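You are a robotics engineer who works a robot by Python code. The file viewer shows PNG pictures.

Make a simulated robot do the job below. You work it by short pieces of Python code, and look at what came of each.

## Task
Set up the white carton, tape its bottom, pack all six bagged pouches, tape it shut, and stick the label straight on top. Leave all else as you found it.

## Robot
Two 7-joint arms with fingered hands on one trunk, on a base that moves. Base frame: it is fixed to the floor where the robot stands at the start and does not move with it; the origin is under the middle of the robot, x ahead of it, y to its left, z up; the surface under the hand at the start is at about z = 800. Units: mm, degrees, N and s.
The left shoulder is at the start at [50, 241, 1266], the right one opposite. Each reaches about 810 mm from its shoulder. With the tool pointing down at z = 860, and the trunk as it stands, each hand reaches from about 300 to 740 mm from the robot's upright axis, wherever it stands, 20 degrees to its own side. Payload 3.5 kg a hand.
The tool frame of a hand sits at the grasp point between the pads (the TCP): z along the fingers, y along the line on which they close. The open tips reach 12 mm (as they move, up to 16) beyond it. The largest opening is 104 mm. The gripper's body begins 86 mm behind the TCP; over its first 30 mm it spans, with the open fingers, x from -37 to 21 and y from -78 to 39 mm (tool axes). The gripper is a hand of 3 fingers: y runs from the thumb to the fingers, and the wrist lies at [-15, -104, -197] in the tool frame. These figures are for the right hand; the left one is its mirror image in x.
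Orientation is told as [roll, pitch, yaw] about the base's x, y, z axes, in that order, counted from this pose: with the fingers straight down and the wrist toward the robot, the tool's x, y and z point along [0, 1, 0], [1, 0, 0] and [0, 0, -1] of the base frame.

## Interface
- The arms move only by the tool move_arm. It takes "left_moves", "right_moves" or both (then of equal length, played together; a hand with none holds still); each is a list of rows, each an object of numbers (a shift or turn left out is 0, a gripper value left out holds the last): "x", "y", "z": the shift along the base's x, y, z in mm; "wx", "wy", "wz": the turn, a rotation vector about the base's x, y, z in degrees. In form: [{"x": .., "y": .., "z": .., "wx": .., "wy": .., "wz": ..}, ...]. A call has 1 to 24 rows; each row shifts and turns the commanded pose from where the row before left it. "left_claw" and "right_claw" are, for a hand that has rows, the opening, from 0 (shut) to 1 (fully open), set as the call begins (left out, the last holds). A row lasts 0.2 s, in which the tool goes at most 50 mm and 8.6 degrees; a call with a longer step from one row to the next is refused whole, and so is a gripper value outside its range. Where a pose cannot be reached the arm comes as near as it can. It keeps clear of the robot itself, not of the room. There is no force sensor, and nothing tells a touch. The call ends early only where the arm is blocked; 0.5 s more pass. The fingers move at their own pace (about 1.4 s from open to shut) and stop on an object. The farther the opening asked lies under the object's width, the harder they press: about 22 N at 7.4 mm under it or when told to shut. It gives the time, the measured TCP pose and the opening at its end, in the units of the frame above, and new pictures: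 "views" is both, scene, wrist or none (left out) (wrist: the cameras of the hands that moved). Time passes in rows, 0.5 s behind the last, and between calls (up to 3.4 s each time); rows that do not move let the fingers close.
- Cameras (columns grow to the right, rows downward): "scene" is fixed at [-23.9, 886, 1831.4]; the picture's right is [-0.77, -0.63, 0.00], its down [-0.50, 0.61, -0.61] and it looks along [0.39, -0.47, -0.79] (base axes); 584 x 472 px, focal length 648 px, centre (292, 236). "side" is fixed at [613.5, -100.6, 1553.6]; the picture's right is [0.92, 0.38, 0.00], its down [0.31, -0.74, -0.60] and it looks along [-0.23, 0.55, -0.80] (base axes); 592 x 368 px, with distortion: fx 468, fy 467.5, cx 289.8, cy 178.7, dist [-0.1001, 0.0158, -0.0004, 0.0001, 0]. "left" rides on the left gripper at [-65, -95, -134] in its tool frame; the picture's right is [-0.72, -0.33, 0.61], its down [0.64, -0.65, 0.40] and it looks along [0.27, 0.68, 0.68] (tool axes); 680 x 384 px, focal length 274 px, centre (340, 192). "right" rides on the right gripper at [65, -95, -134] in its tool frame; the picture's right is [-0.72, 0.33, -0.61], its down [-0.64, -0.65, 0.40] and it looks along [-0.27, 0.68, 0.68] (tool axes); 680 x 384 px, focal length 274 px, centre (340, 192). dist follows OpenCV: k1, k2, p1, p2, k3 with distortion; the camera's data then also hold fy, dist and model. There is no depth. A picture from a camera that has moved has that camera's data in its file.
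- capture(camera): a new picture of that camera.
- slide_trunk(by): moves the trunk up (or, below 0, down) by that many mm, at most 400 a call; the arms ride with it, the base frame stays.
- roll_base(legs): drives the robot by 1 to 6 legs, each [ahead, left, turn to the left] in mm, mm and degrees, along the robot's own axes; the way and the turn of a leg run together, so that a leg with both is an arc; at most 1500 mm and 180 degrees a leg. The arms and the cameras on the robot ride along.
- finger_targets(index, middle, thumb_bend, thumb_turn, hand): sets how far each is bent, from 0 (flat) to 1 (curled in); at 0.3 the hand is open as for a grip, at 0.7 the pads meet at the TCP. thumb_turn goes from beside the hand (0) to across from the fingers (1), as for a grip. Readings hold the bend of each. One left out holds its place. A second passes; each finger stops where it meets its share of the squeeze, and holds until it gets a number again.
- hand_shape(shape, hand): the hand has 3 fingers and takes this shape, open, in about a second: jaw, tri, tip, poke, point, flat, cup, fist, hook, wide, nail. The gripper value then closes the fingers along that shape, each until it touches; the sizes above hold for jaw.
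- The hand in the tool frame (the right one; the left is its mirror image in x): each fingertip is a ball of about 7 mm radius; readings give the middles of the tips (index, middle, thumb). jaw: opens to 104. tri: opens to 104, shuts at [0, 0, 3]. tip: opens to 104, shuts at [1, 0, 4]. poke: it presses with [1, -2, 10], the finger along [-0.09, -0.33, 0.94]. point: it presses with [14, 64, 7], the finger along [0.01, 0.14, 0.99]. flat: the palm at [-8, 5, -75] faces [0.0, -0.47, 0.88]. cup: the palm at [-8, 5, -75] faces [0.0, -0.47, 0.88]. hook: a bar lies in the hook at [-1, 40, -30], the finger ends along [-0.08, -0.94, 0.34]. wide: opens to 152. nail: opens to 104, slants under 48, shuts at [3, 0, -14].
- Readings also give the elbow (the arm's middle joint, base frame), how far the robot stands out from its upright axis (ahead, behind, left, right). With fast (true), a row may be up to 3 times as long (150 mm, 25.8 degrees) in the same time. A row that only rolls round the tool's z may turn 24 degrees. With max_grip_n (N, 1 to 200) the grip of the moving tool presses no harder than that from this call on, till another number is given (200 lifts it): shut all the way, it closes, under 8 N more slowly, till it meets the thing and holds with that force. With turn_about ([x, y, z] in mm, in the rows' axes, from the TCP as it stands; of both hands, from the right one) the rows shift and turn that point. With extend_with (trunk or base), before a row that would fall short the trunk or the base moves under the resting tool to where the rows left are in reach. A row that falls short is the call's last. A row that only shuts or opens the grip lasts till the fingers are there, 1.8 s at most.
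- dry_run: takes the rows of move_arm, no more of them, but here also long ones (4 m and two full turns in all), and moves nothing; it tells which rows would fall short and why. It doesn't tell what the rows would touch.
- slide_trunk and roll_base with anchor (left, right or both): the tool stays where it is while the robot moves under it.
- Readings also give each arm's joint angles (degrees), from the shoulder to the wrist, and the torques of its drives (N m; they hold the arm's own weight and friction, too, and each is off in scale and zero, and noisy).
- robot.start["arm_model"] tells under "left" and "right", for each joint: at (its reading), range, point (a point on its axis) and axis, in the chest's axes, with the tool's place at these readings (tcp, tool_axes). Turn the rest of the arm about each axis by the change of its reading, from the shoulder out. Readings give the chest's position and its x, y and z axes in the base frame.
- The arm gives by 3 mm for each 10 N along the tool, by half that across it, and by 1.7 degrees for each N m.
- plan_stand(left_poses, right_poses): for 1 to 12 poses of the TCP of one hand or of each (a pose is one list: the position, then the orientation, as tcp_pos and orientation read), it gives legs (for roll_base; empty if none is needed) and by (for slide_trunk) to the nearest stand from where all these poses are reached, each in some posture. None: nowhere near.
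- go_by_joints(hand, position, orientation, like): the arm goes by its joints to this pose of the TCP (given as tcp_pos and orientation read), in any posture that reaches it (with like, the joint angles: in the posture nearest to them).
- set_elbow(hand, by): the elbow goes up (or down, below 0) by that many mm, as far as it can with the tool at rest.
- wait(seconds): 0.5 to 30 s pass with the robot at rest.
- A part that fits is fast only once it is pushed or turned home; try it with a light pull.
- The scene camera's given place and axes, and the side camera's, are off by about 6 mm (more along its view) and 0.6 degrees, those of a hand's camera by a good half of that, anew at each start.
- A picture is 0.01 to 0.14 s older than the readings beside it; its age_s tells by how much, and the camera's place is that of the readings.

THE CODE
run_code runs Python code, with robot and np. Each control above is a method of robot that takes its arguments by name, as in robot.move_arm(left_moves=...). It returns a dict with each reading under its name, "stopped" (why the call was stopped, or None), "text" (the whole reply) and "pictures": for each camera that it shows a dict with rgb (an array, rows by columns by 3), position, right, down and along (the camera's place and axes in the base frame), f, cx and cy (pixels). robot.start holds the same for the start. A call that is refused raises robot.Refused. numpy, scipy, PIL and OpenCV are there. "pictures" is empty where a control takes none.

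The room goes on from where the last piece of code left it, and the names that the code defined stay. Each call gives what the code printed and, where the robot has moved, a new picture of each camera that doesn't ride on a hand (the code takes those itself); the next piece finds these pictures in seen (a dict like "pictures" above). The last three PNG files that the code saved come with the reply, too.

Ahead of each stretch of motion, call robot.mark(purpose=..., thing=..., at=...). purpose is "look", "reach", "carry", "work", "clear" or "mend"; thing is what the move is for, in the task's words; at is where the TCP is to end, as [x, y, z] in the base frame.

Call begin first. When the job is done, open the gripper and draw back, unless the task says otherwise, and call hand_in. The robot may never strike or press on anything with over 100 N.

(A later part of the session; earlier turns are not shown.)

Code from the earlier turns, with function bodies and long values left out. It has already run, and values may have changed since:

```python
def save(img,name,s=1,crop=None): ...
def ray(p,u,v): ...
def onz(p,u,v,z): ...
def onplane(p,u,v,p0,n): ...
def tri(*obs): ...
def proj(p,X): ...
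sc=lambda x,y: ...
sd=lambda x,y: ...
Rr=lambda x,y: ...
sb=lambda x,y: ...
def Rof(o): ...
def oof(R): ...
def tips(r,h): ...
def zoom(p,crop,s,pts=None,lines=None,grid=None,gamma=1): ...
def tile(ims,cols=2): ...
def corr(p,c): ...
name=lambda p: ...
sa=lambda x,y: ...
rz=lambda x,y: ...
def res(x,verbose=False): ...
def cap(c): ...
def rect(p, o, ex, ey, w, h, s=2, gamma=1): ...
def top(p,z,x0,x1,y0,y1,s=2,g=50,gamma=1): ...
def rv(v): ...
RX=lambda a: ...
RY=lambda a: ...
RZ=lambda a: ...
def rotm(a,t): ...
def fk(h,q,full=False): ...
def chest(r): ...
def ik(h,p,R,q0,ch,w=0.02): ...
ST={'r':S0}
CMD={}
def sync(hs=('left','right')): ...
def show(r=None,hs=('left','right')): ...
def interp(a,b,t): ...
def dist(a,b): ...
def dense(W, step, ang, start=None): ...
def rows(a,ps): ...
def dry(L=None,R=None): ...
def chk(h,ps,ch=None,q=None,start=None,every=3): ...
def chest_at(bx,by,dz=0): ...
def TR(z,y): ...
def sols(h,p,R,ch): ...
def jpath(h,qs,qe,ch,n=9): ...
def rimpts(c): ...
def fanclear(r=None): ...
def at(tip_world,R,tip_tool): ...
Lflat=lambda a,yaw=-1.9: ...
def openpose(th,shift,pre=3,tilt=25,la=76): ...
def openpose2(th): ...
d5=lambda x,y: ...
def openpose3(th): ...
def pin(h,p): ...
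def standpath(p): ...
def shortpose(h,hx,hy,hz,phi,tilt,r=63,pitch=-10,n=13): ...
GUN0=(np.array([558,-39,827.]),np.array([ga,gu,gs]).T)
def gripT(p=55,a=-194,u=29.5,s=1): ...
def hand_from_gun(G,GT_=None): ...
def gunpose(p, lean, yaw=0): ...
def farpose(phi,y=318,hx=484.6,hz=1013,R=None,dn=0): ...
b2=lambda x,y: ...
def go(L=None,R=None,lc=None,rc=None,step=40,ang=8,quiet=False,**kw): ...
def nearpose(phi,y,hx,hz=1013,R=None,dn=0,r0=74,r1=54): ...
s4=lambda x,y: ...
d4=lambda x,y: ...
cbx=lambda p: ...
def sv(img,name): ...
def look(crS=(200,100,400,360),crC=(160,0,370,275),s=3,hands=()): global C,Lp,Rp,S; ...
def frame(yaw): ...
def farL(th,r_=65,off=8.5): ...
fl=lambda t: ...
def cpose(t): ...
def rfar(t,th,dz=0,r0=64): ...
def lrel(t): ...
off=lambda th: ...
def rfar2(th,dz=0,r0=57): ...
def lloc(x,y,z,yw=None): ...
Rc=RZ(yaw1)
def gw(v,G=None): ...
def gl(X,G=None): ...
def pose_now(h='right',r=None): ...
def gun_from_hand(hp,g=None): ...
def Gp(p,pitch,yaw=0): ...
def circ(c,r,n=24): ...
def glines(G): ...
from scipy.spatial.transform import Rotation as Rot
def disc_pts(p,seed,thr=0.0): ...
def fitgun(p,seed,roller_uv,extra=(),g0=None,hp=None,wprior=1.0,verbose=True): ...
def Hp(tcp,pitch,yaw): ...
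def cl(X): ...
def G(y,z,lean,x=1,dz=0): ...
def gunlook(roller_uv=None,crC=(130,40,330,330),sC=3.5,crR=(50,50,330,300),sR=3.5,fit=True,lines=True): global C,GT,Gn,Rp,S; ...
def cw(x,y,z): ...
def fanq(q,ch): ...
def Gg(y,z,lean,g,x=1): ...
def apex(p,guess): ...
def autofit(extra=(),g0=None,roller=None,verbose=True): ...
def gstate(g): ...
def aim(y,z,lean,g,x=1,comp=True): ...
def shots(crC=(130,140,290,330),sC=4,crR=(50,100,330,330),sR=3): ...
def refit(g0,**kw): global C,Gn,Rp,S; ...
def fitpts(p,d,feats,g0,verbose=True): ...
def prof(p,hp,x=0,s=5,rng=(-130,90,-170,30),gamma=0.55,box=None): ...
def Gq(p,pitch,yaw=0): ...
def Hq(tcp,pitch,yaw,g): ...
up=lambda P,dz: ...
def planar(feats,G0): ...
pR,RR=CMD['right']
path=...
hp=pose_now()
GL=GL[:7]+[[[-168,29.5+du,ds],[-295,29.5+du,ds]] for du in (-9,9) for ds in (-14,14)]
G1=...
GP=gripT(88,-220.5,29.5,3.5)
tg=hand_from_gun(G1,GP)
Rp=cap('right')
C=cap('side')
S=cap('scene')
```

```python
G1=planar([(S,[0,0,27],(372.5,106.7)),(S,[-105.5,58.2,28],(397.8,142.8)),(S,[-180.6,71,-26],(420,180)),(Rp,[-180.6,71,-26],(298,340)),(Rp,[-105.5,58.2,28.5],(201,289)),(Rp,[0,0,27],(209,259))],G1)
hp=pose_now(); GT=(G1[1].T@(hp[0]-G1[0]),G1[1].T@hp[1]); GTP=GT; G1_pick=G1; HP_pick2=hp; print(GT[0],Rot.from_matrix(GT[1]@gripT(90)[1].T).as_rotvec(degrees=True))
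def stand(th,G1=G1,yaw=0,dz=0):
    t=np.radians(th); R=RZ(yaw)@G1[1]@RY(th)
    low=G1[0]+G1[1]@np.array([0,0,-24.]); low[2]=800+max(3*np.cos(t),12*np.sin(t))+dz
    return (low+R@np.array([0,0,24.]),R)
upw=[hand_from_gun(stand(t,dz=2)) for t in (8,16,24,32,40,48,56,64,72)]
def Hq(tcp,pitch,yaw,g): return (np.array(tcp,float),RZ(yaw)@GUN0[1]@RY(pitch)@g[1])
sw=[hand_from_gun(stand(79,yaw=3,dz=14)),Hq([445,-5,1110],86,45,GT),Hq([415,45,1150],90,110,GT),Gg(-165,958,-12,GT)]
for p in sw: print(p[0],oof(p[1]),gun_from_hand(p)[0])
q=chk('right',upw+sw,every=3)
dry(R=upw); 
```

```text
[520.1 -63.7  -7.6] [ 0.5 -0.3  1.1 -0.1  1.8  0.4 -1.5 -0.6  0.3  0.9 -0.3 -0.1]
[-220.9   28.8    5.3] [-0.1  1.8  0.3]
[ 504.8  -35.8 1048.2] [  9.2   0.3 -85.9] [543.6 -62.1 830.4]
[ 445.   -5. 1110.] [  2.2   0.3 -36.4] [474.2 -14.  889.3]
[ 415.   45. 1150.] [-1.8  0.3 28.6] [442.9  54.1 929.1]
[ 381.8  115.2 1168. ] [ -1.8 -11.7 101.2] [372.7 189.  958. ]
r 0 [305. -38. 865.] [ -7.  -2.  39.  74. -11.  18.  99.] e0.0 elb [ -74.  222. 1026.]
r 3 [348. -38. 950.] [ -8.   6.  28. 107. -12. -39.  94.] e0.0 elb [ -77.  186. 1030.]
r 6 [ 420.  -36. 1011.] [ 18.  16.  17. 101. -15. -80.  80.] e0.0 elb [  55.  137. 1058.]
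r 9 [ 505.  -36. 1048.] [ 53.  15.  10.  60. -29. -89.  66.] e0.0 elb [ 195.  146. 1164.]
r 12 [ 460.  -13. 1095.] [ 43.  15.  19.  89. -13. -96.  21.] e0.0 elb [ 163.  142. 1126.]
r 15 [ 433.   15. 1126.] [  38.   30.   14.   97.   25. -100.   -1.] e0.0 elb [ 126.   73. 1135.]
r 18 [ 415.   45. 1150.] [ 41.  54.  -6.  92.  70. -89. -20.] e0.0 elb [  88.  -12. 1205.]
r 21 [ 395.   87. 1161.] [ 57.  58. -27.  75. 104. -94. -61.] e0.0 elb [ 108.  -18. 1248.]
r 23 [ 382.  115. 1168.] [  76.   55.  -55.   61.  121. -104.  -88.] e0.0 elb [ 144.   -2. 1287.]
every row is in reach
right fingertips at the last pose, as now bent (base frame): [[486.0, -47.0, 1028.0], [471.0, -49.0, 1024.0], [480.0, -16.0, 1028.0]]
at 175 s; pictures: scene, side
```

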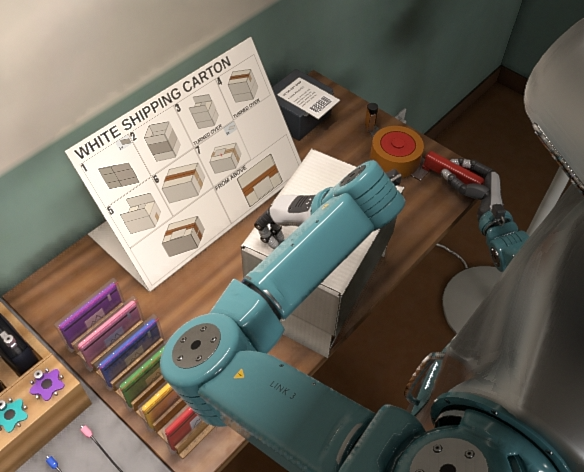

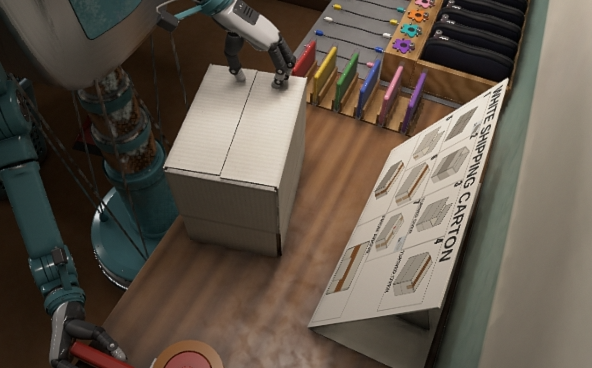

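```python
upw=[hand_from_gun(stand(t,dz=d_)) for t,d_ in ((8,2),(16,2),(24,2),(32,2),(40,2.5),(48,3),(56,4),(64,6),(72,13))]
robot.mark(purpose='carry',thing='tape gun',at=[float(x) for x in sw[-1][0]])
go(R=upw+[Hq([478,-25,1075],81,12,GT),sw[1]],step=40,ang=8.3); print(fanclear(),ST['r']['right_fingertips'])
Rp=cap('right');C=cap('side');S=cap('scene'); Gn=gun_from_hand(pose_now())
save(zoom(Rp,(60,100,500,384),2.8,grid=20,gamma=0.8,lines=glines(Gn)),'b.png')
save(zoom(S,(310,0,470,170),5,grid=10,gamma=0.7,lines=glines(Gn)),'c.png')
save(zoom(C,(60,180,300,368),4,grid=10,gamma=0.6,lines=glines(Gn)),'a.png')
```

```text
t 178.8 stopped: None base [-84.1, 471.2, 0.2] chest [-65.1, 471.3, 1329.1]
  right [ 446.3   -3.5 1107.7] [2.2, -0.2, -36.3] gap 13.5 bend [0.66, 0.66, 0.62, 1.0] err [ 1.3  1.5 -2.3] [-0.3 -0.4  0.1] 
    q [37.3, 34.8, 3.8, 94.6, 15.3, -97.3, 28.3] tq [13.61, 6.61, 3.13, 4.83, -0.18, 1.03, 0.06] elb [119.2, 59.2, 1141.1]
249 [[4.4, 13.1, 3.8], [-10.7, 12.1, 4.5], [1.3, -18.2, 3.1]]
at 179 s; pictures: scene, side, b.png, c.png, a.png
```

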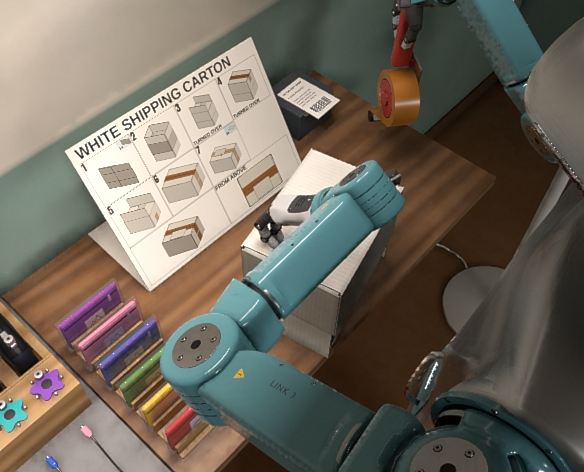

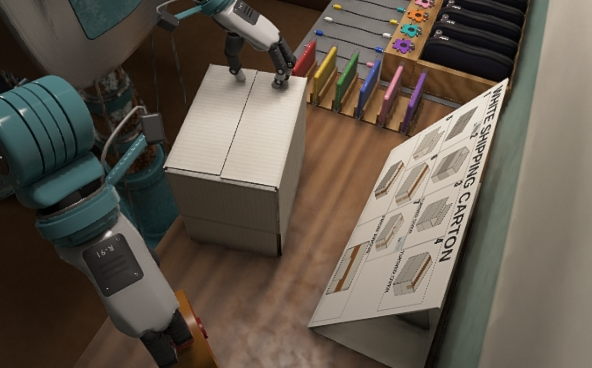

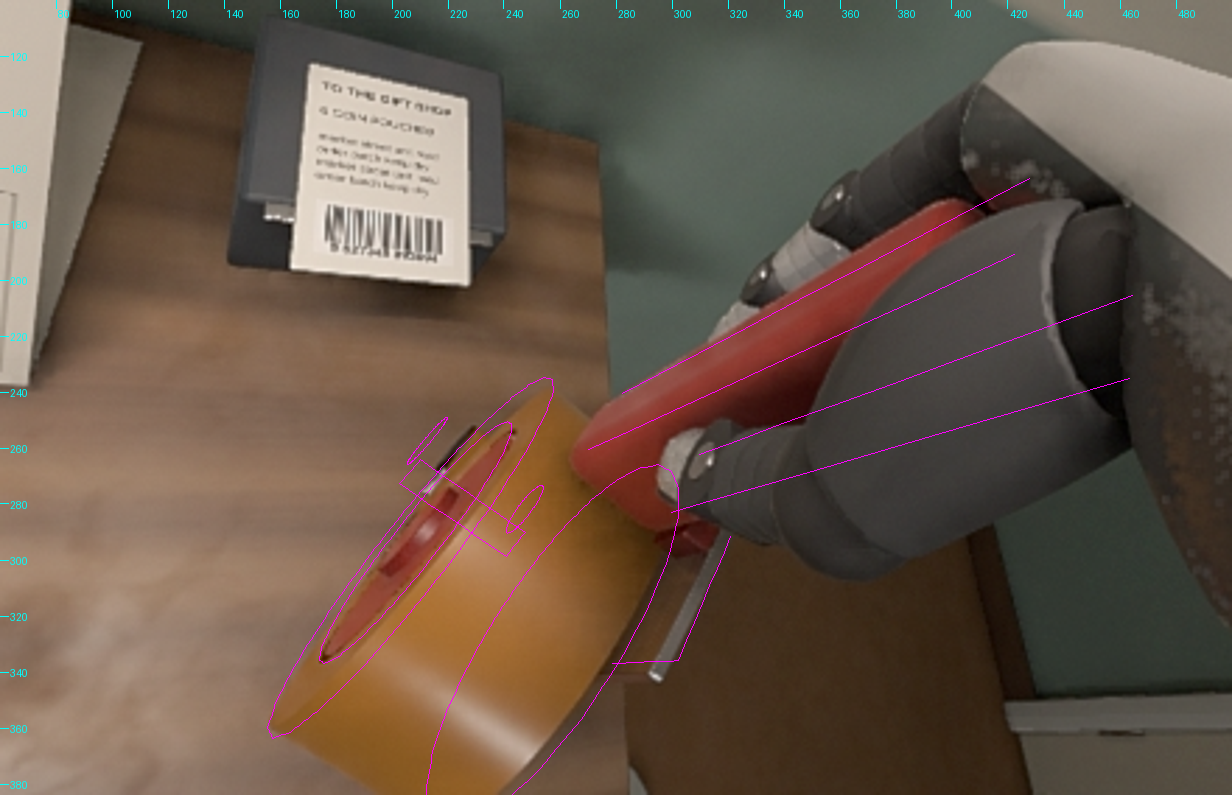

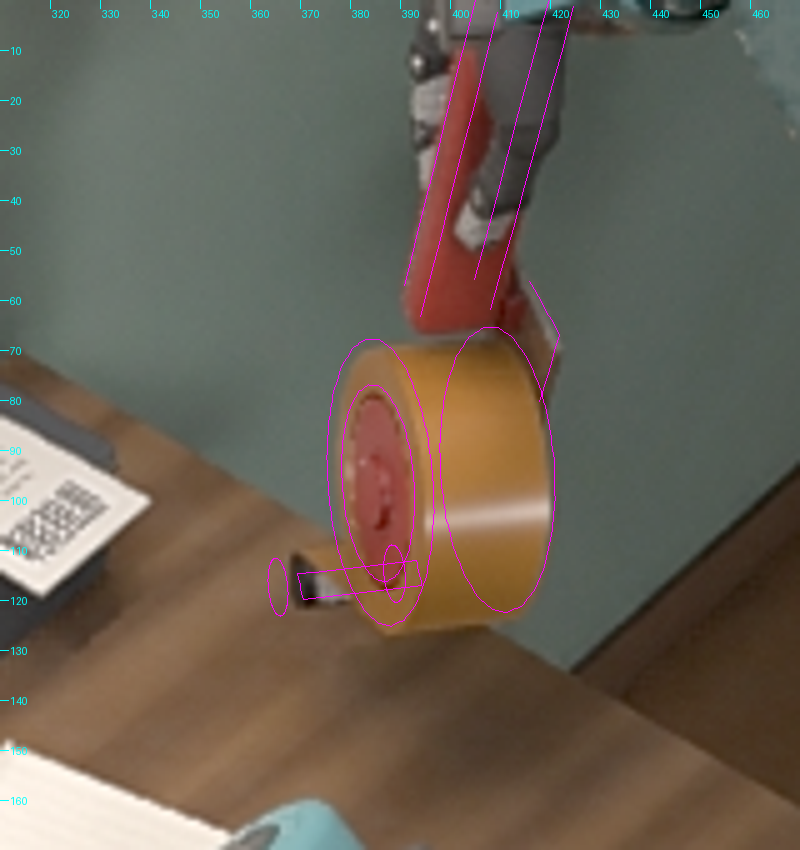

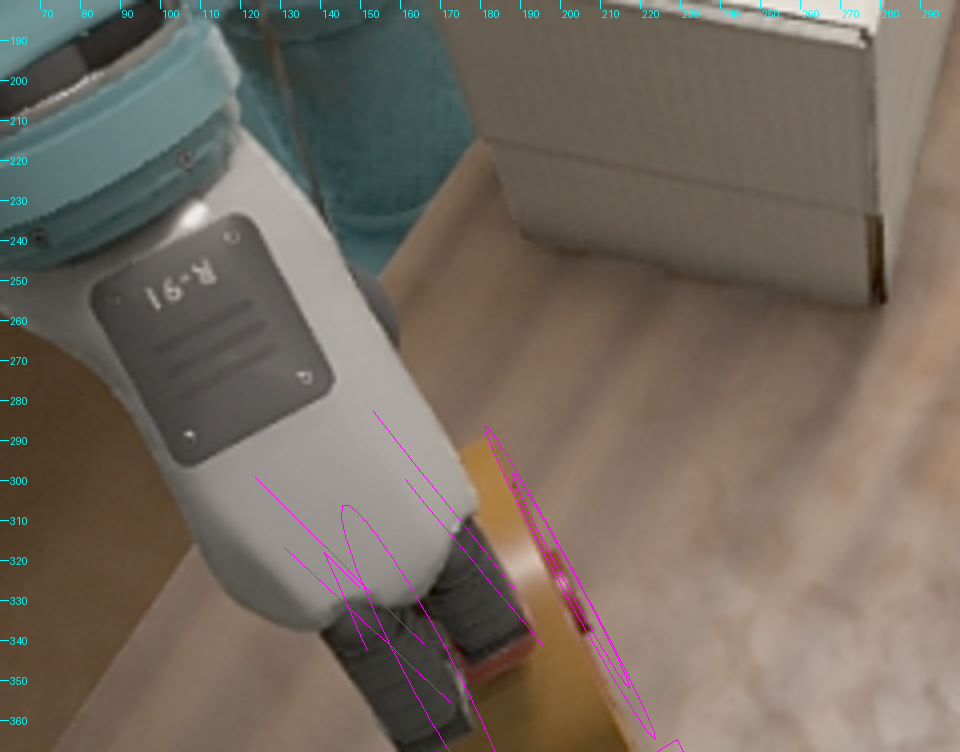

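```python
sw2=[Hq([415,45,1150],90,110,GT),Gg(-160,962,-12,GT)]
go(R=sw2,step=45,ang=8.5); print(fanclear(),ST['r']['right_fingertips'])
Rp=cap('right');C=cap('side');S=cap('scene'); Gn=gun_from_hand(pose_now())
save(zoom(Rp,(120,140,460,384),3.5,grid=10,gamma=0.7,lines=glines(Gn)[:1]),'b.png')
save(zoom(S,(330,0,470,190),5,grid=10,gamma=0.7),'c.png')
save(zoom(C,(90,110,290,320),5,grid=10,gamma=0.6),'a.png')
```

```text
t 182.5 stopped: None base [-84.1, 471.2, 0.2] chest [-64.9, 472.5, 1331.0]
  right [ 380.3  119.2 1169.9] [-1.8, -12.0, 101.3] gap 13.5 bend [0.66, 0.65, 0.62, 1.0] err [-0.6 -0.9 -2.1] [0.3 0.1 0.1] 
    q [67.7, 50.6, -37.5, 62.3, 111.7, -110.3, -83.7] tq [14.98, 2.95, 5.29, 2.06, 1.05, 0.08, 0.17] elb [149.7, 10.1, 1262.2]
257 [[4.4, 13.1, 3.8], [-11.1, 14.8, 3.9], [-0.8, -18.0, 2.6]]
at 183 s; pictures: scene, side, b.png, c.png, a.png
```

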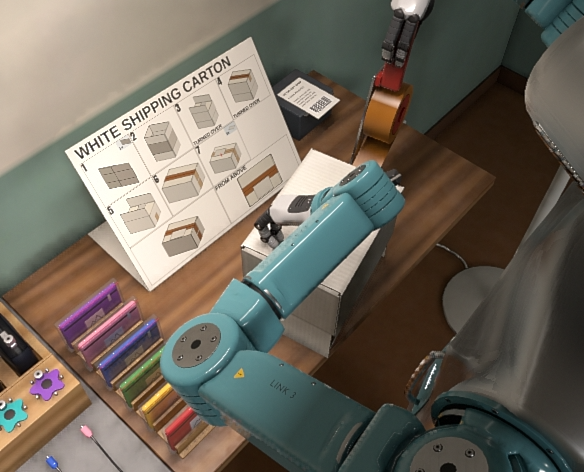

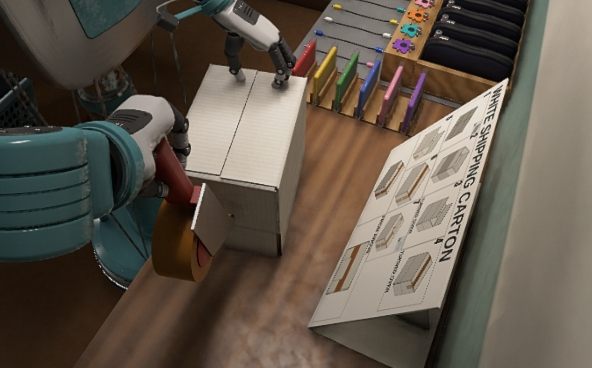

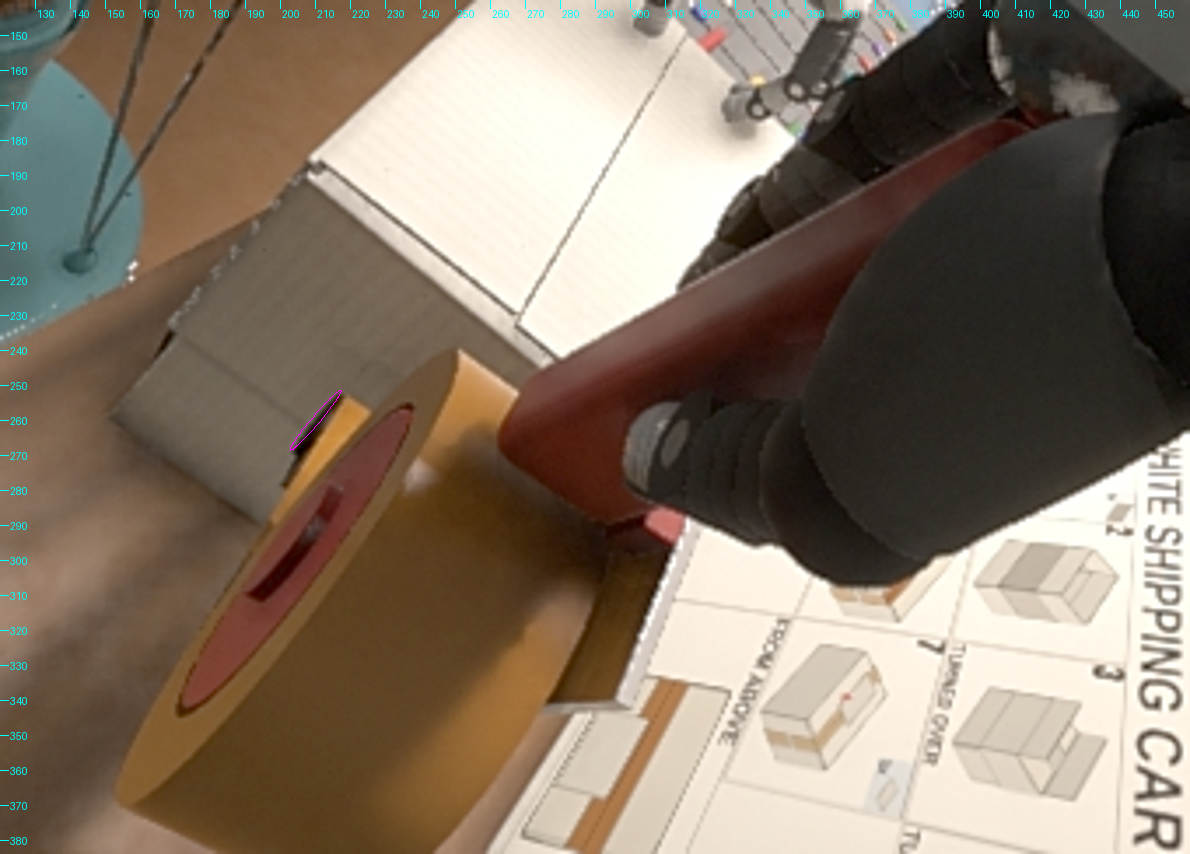

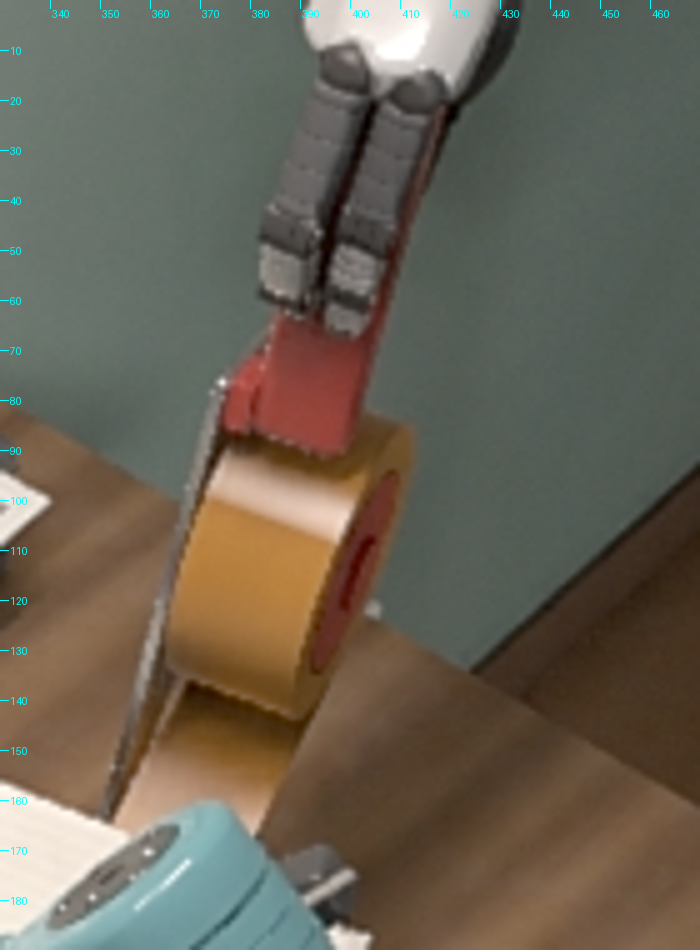

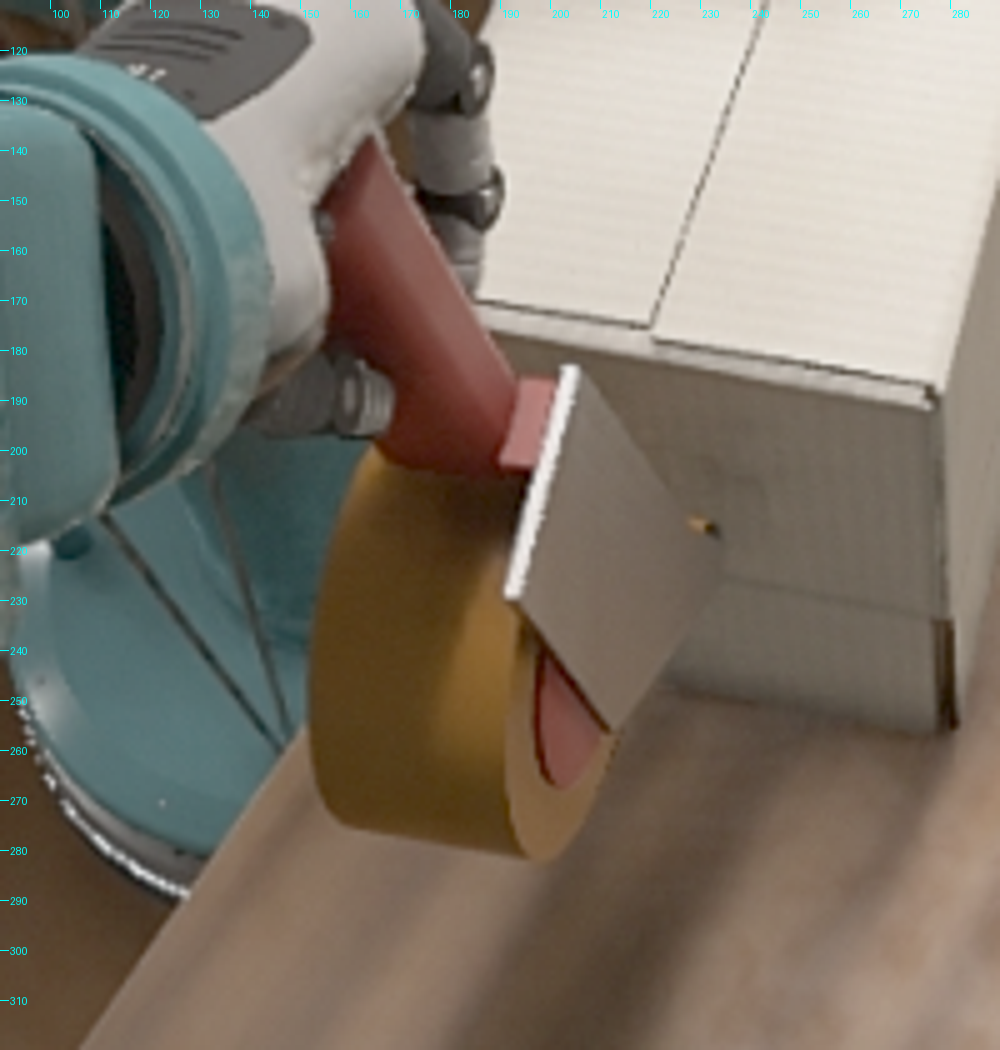

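```python
d=np.array([(237.5,256),(171,343.5),(222,268),(226,282),(200,318),(186,313)],float)
g10=fitpts(Rp,d,[(Rp,[0,0,27],(210.5,261)),(Rp,[-180.6,71,-26],(296.5,341)),(C,[-180.5,15.7,-25.5],(204,183.5)),(C,[-180.5,71,-25.5],(192.5,229)),(C,[-75.5,73,-27],(212,256.5)),(S,[-180.5,15.7,-25.5],(374,76.5))],GT)
Gn=gstate(g10); print('vs p90',Rot.from_matrix(g10[1]@gripT(90)[1].T).as_rotvec(degrees=True))
hp=pose_now(); print('end in tool',hp[1].T@(gw([-295,29.5,0],Gn)-hp[0]))
save(zoom(C,(90,110,290,320),4,grid=10,gamma=0.6,lines=glines(Gn)),'a.png')
```

```text
grip [-224.    28.3    4. ] rot [  0.8 -33.9   0.4] res [ 0.1  0.3  0.4  0.7  0.3  0.2 -0.1 -0.1  0.   0.5  0.1 -0.3 -1.   0.6  0.4  0.1  0.9  0.7  1.   0.5 -0.5 -0.2  0.  -0.   0. ]
tips in gun [[-220.    15.1    8.2]
 [-220.2   13.6   -7.4]
 [-221.6   46.3    3.4]]
roller [   1.2 -158.5  957.5] lean -12.6 s axis [-1.0, -0.012, -0.015]
vs p90 [0.7 1.1 0.6]
end in tool [ -5.3  -1.9 -70.9]
at 183 s; pictures: a.png
```

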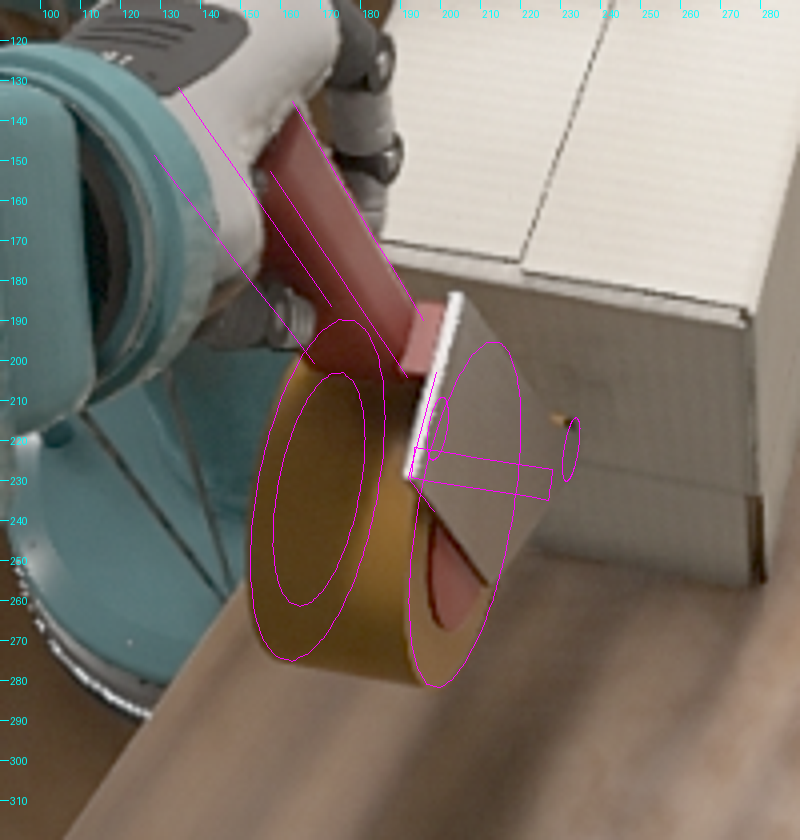

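```python
GT=g10
robot.mark(purpose='work',thing='tape on the bottom seam',at=[float(x) for x in aim(-111,957,-12,GT)[0]])
go(R=[aim(-138,957,-12,GT),aim(-111,957,-12,GT)],step=[22,10]); print(ST['r']['right_fingertips'])
def view(crC=(110,100,290,300),crR=(120,170,340,384),crS=(320,0,460,190)):
    global Rp,C,S
    Rp=cap('right');C=cap('side');S=cap('scene')
    save(zoom(Rp,crR,4.5,grid=10,gamma=0.6),'b.png')
    save(zoom(S,crS,4,grid=10,gamma=0.7),'c.png')
    save(zoom(C,crC,5,grid=10,gamma=0.6),'a.png')
view()
```

```text
t 183.7 stopped: None base [-84.1, 471.2, 0.2] chest [-64.9, 472.2, 1331.0]
  right [ 373.5  168.2 1170.2] [-0.9, -11.5, 100.5] gap 13.7 bend [0.65, 0.64, 0.62, 1.0] err [ 0.8 -0.2 -3.1] [0.1 0.  0.1] 
    q [63.9, 50.1, -36.3, 74.1, 112.8, -104.3, -73.8] tq [15.4, 2.48, 4.94, 2.11, 1.47, 0.53, 0.07] elb [148.9, 11.4, 1250.5]
[[4.4, 13.1, 3.8], [-11.6, 13.6, 4.2], [-0.6, -17.1, 2.3]]
at 184 s; pictures: scene, side, b.png, c.png, a.png
```

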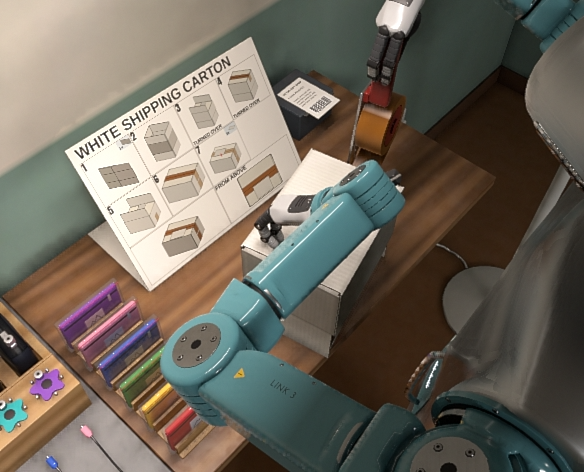

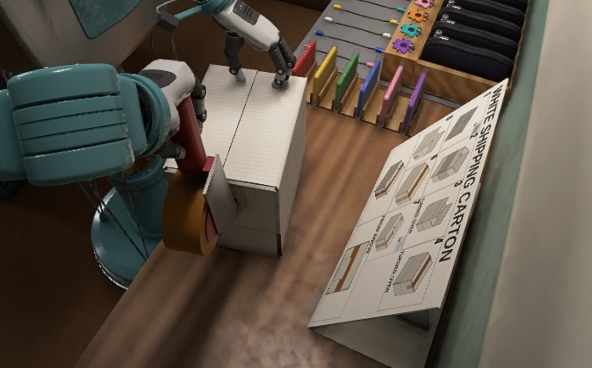

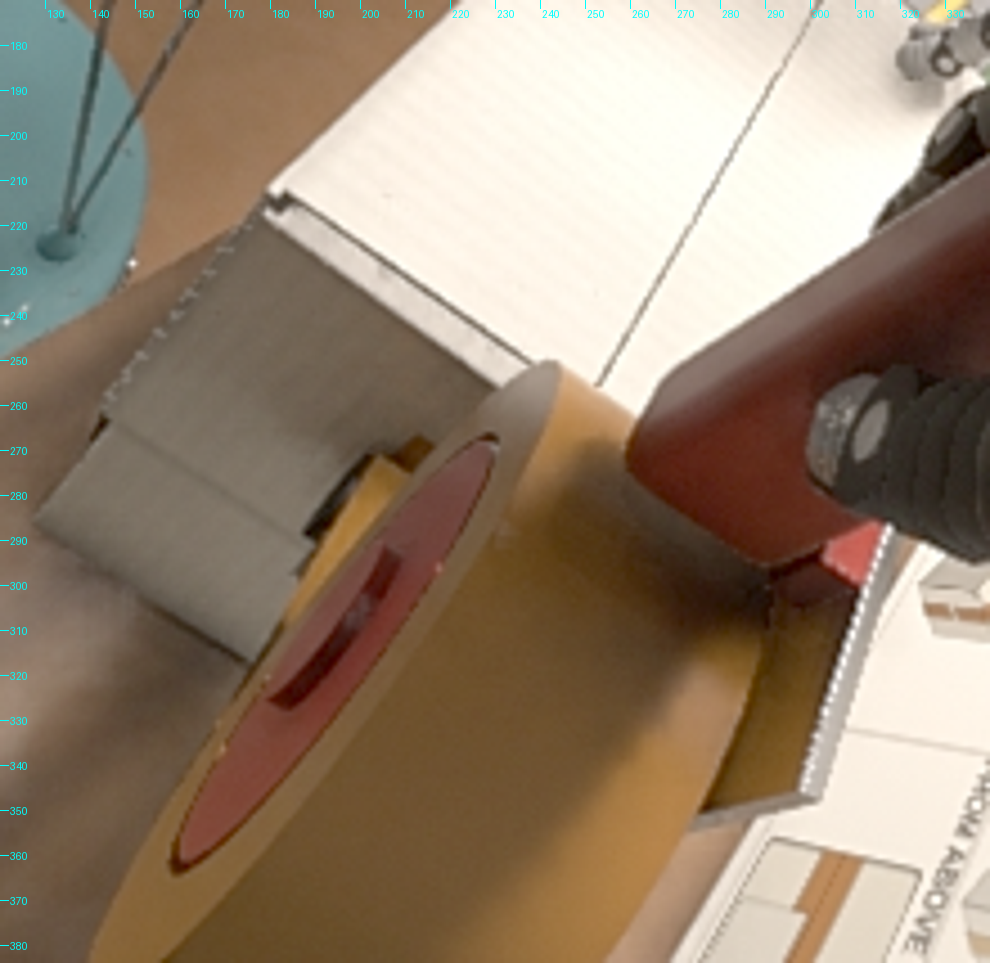

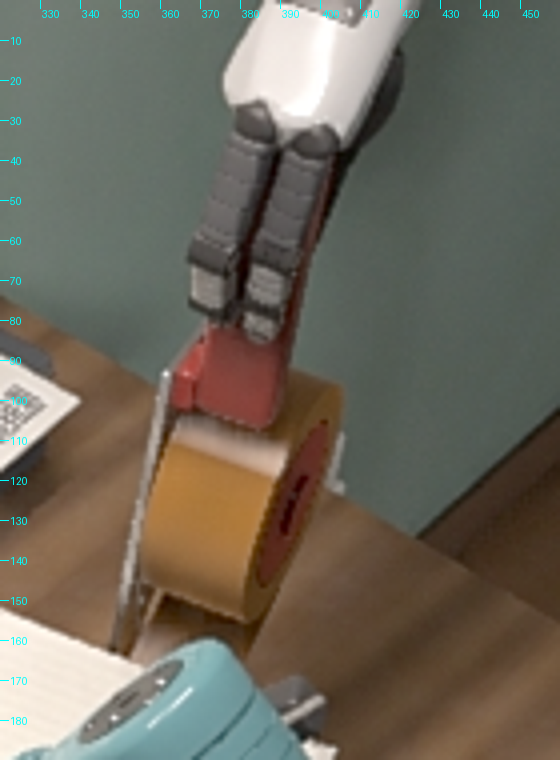

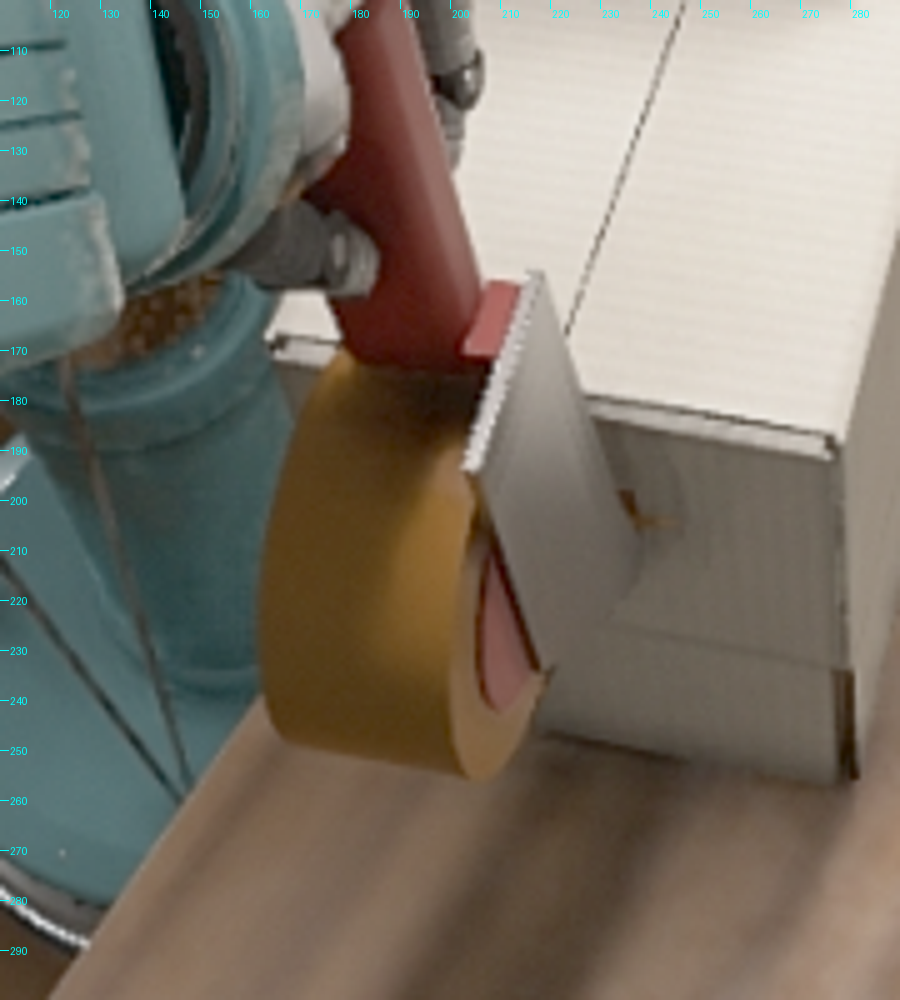

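```python
d=np.array([(230,267),(159,363.5),(218,296),(170,336.5)],float)
g11=fitpts(Rp,d,[(Rp,[0,0,27],(195,280)),(Rp,[-180.6,71,-26],(300,347)),(C,[-180.5,15.7,-25.5],(217,154.5)),(C,[-180.5,71,-25.5],(204,194)),(C,[-75.5,73,-27],(219,234)),(S,[-180.5,15.7,-25.5],(361.5,93))],GT)
Gn=gstate(g11); print('vs p90',Rot.from_matrix(g11[1]@gripT(90)[1].T).as_rotvec(degrees=True))
hp=pose_now(); print('end in tool',hp[1].T@(gw([-295,29.5,0],Gn)-hp[0]))
wall=lambda p,u,v: cl(onplane(p,u,v,cw(0,-124,950),Rc[:,1]))
for p,uv in [(Rp,(212,267)),(Rp,(207,271)),(Rp,(216,269.5)),(C,(234,198)),(C,(236.5,198.5)),(C,(238,204)),(C,(245,204.5))]: print(uv,wall(p,*uv))
save(zoom(Rp,(175,250,235,310),14,grid=5,gamma=0.6),'b.png')
save(zoom(C,(215,175,265,235),14,grid=5,gamma=0.6),'a.png')
```

```text
grip [-222.4   29.3    3.3] rot [ -0.7 -33.9  -6.2] res [ 0.2  0.   0.9  0.5 -0.  -0.6 -0.7  0.8 -0.2 -1.   0.  -0.2 -0.6  0.5  0.9  0.3  1.5  0.1  0.2 -0.1  0.   0.  -0.1]
tips in gun [[-219.9   15.7    7.4]
 [-219.9   15.5   -8.6]
 [-218.3   46.     3. ]]
roller [   0.6 -135.3  951.6] lean -5.4 s axis [-1.0, -0.009, 0.0]
vs p90 [ 1.2  1.1 -6.1]
end in tool [ -4.6   7.5 -72.1]
(212, 267) [ -21.9 -124.   972.2]
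(207, 271) [ -22.1 -124.   959.4]
(216, 269.5) [ -16.6 -124.   972.5]
(234, 198) [  20.1 -124.   971.5]
(236.5, 198.5) [  24.  -124.   971.2]
(238, 204) [  25.  -124.   956.5]
(245, 204.5) [  36.3 -124.   958.4]
at 184 s; pictures: b.png, a.png
```

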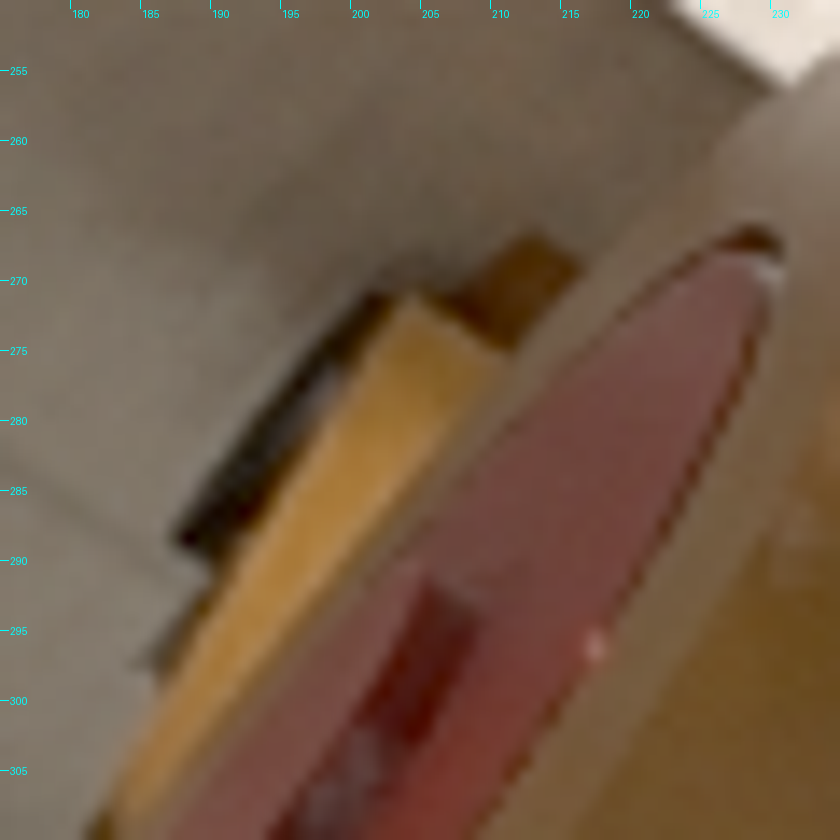

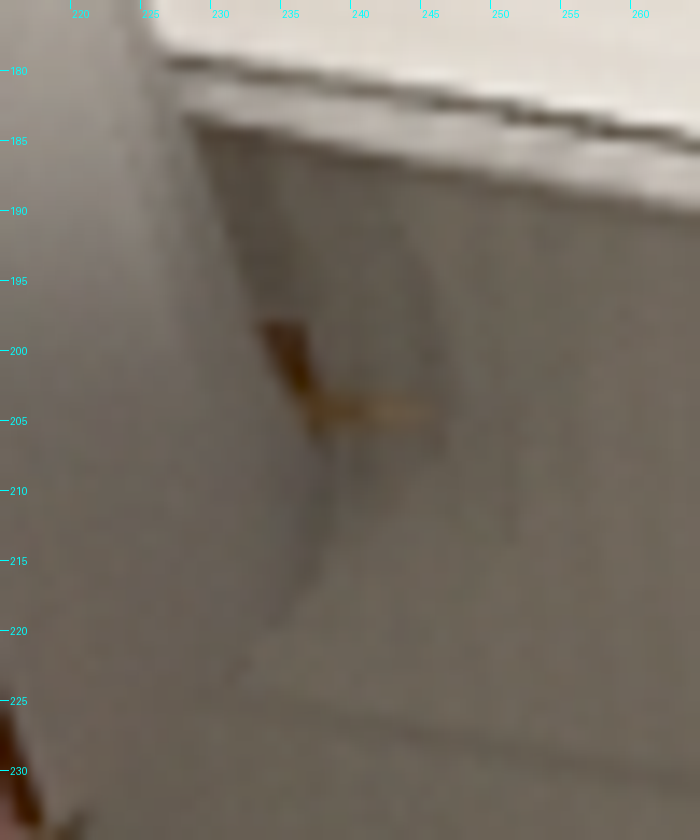

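```python
pR,RR=CMD['right']
go(R=[(pR+Rc@np.array([0,3,42]),RR)],step=10); print(ST['r']['right_fingertips'])
view()
```

```text
t 185.1 stopped: None base [-84.1, 471.2, 0.2] chest [-63.7, 471.8, 1330.0]
  right [ 374.   170.5 1214.1] [-1.0, -11.6, 100.5] gap 13.7 bend [0.65, 0.64, 0.62, 1.0] err [ 1.9 -0.8 -1.2] [ 0.2 -0.   0.1] 
    q [70.4, 49.6, -37.5, 73.3, 115.0, -107.0, -69.6] tq [15.2, 1.76, 5.38, 1.72, 1.37, 0.53, 0.09] elb [156.2, 12.4, 1271.4]
[[7.7, 12.7, 3.7], [-11.4, 15.3, 4.7], [-0.1, -16.5, 2.6]]
at 185 s; pictures: scene, side, b.png, c.png, a.png
```

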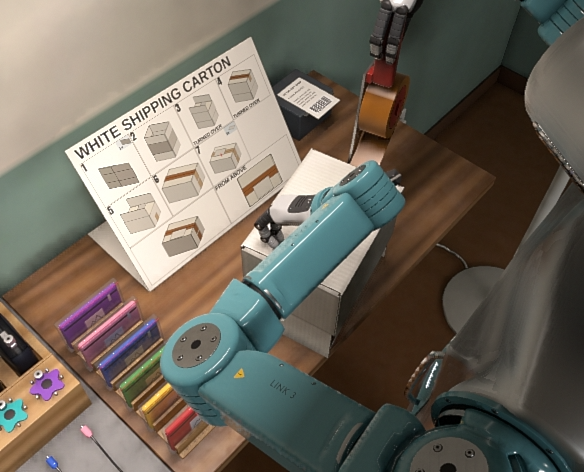

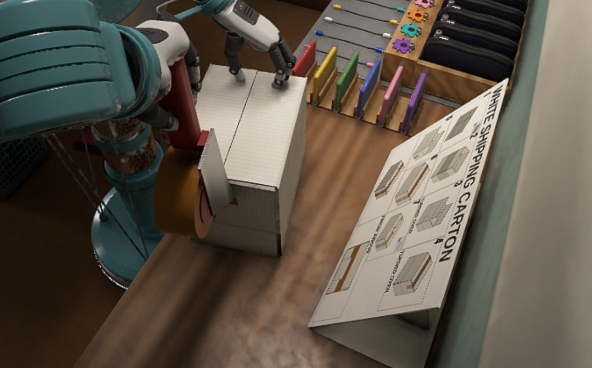

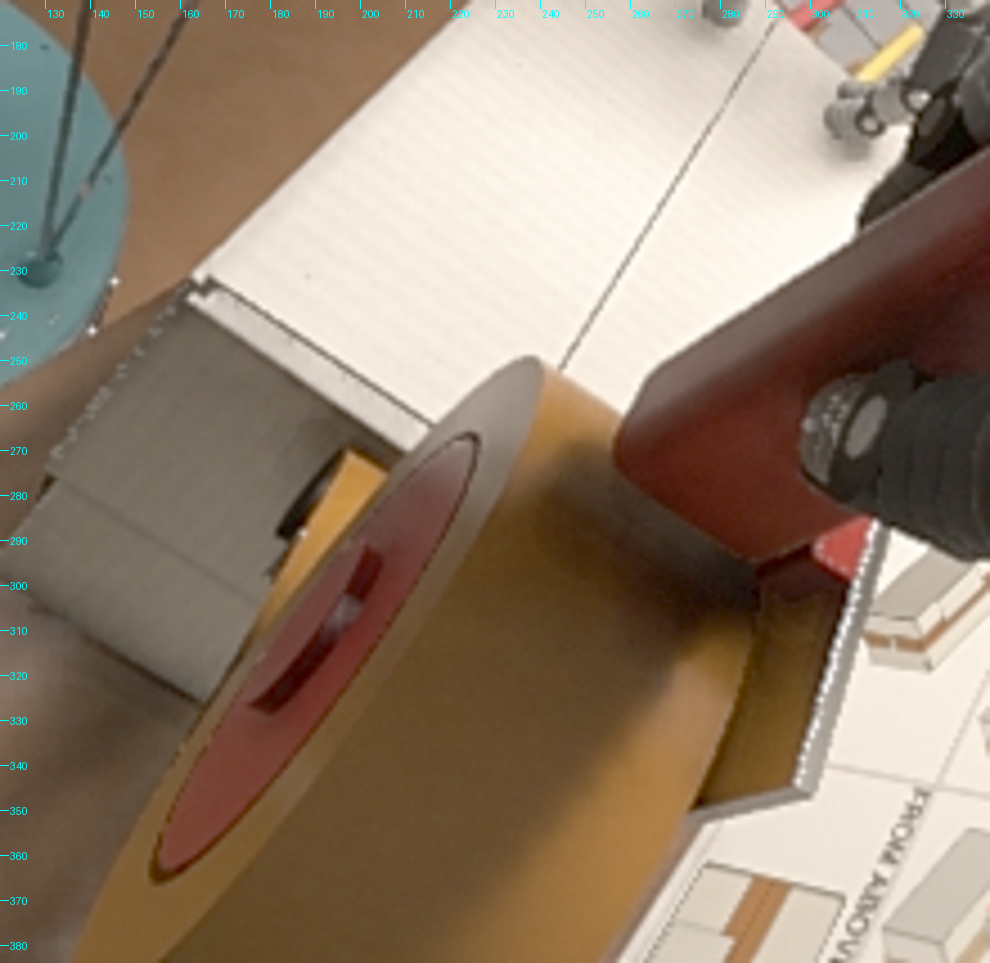

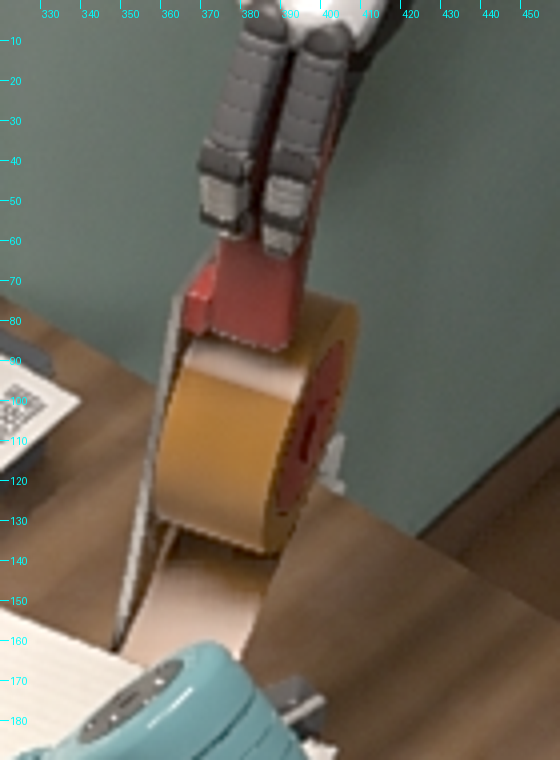

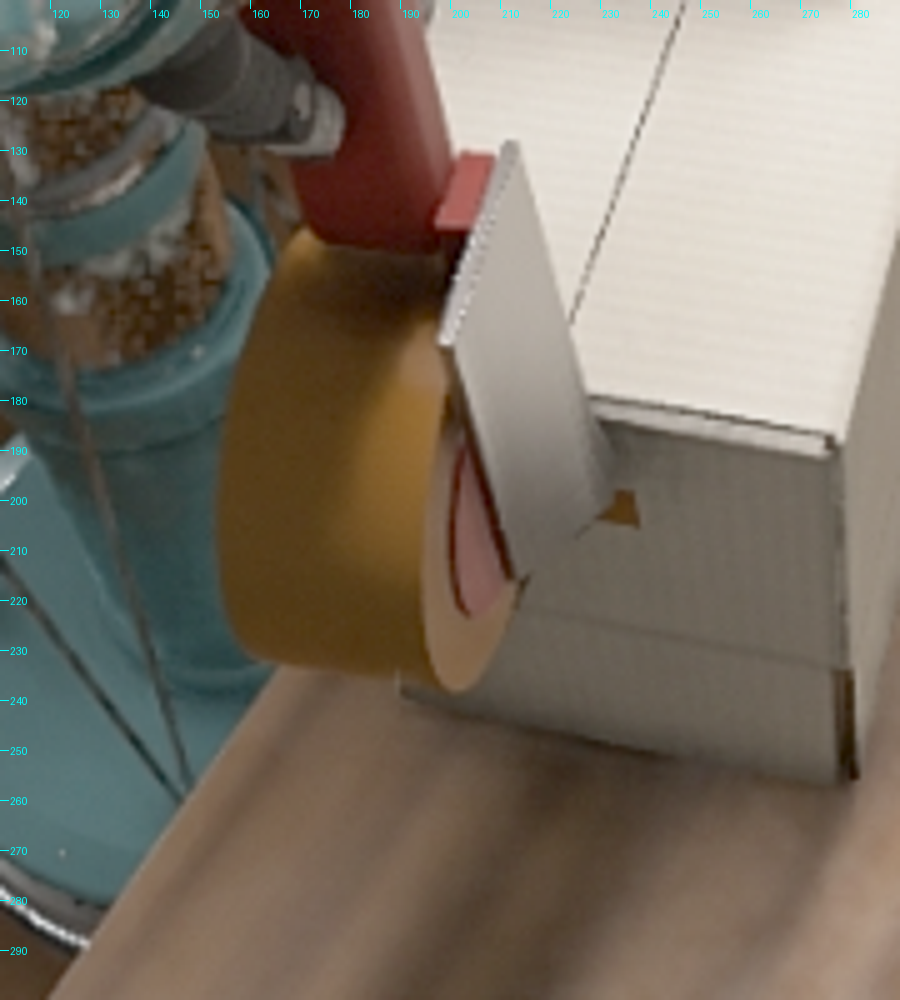

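```python
d=np.array([(226,266.5),(154,366),(214,296),(165,338)],float)
g12=fitpts(Rp,d,[(Rp,[0,0,27],(189,279.5)),(Rp,[-180.6,71,-26],(298.5,346)),(C,[-180.5,15.7,-25.5],(212,128.5)),(C,[-180.5,71,-25.5],(199,168.5)),(C,[-75.5,73,-27],(213,216)),(S,[-180.5,15.7,-25.5],(364.5,74))],g11)
Gn=gstate(g12); print('vs p90',Rot.from_matrix(g12[1]@gripT(90)[1].T).as_rotvec(degrees=True))
hp=pose_now(); print('end in tool',hp[1].T@(gw([-295,29.5,0],Gn)-hp[0]))
ln=[[cw(-23,-124,972),cw(-23,-124,952),cw(25,-124,952),cw(25,-124,972),cw(-23,-124,972)]]
save(tile([zoom(Rp,(165,255,215,320),11,grid=5,gamma=0.5),zoom(Rp,(165,255,215,320),11,grid=5,gamma=0.5,lines=ln+glines(Gn)[:1]+glines(Gn)[5:6])]),'b.png')
save(tile([zoom(C,(205,170,255,235),11,grid=5,gamma=0.6),zoom(C,(205,170,255,235),11,grid=5,gamma=0.6,lines=ln+glines(Gn)[:2])]),'a.png')
```

```text
grip [-222.9   29.     2.5] rot [  0.3 -32.7  -7.6] res [ 0.5  1.1  1.3  0.  -0.9 -0.  -1.1  0.  -0.2 -0.9 -0.1  0.3  0.2  0.7  0.6 -1.2  0.6  0.5 -0.1 -0.1  0.   0.  -0. ]
tips in gun [[-220.5   15.6    9.5]
 [-220.5   13.8   -9.7]
 [-218.3   45.1    3. ]]
roller [  -4.  -136.9  994.2] lean -4.5 s axis [-0.999, -0.035, 0.016]
vs p90 [ 2.5  2.3 -7.1]
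end in tool [ -5.2   8.6 -71.4]
at 185 s; pictures: b.png, a.png
```

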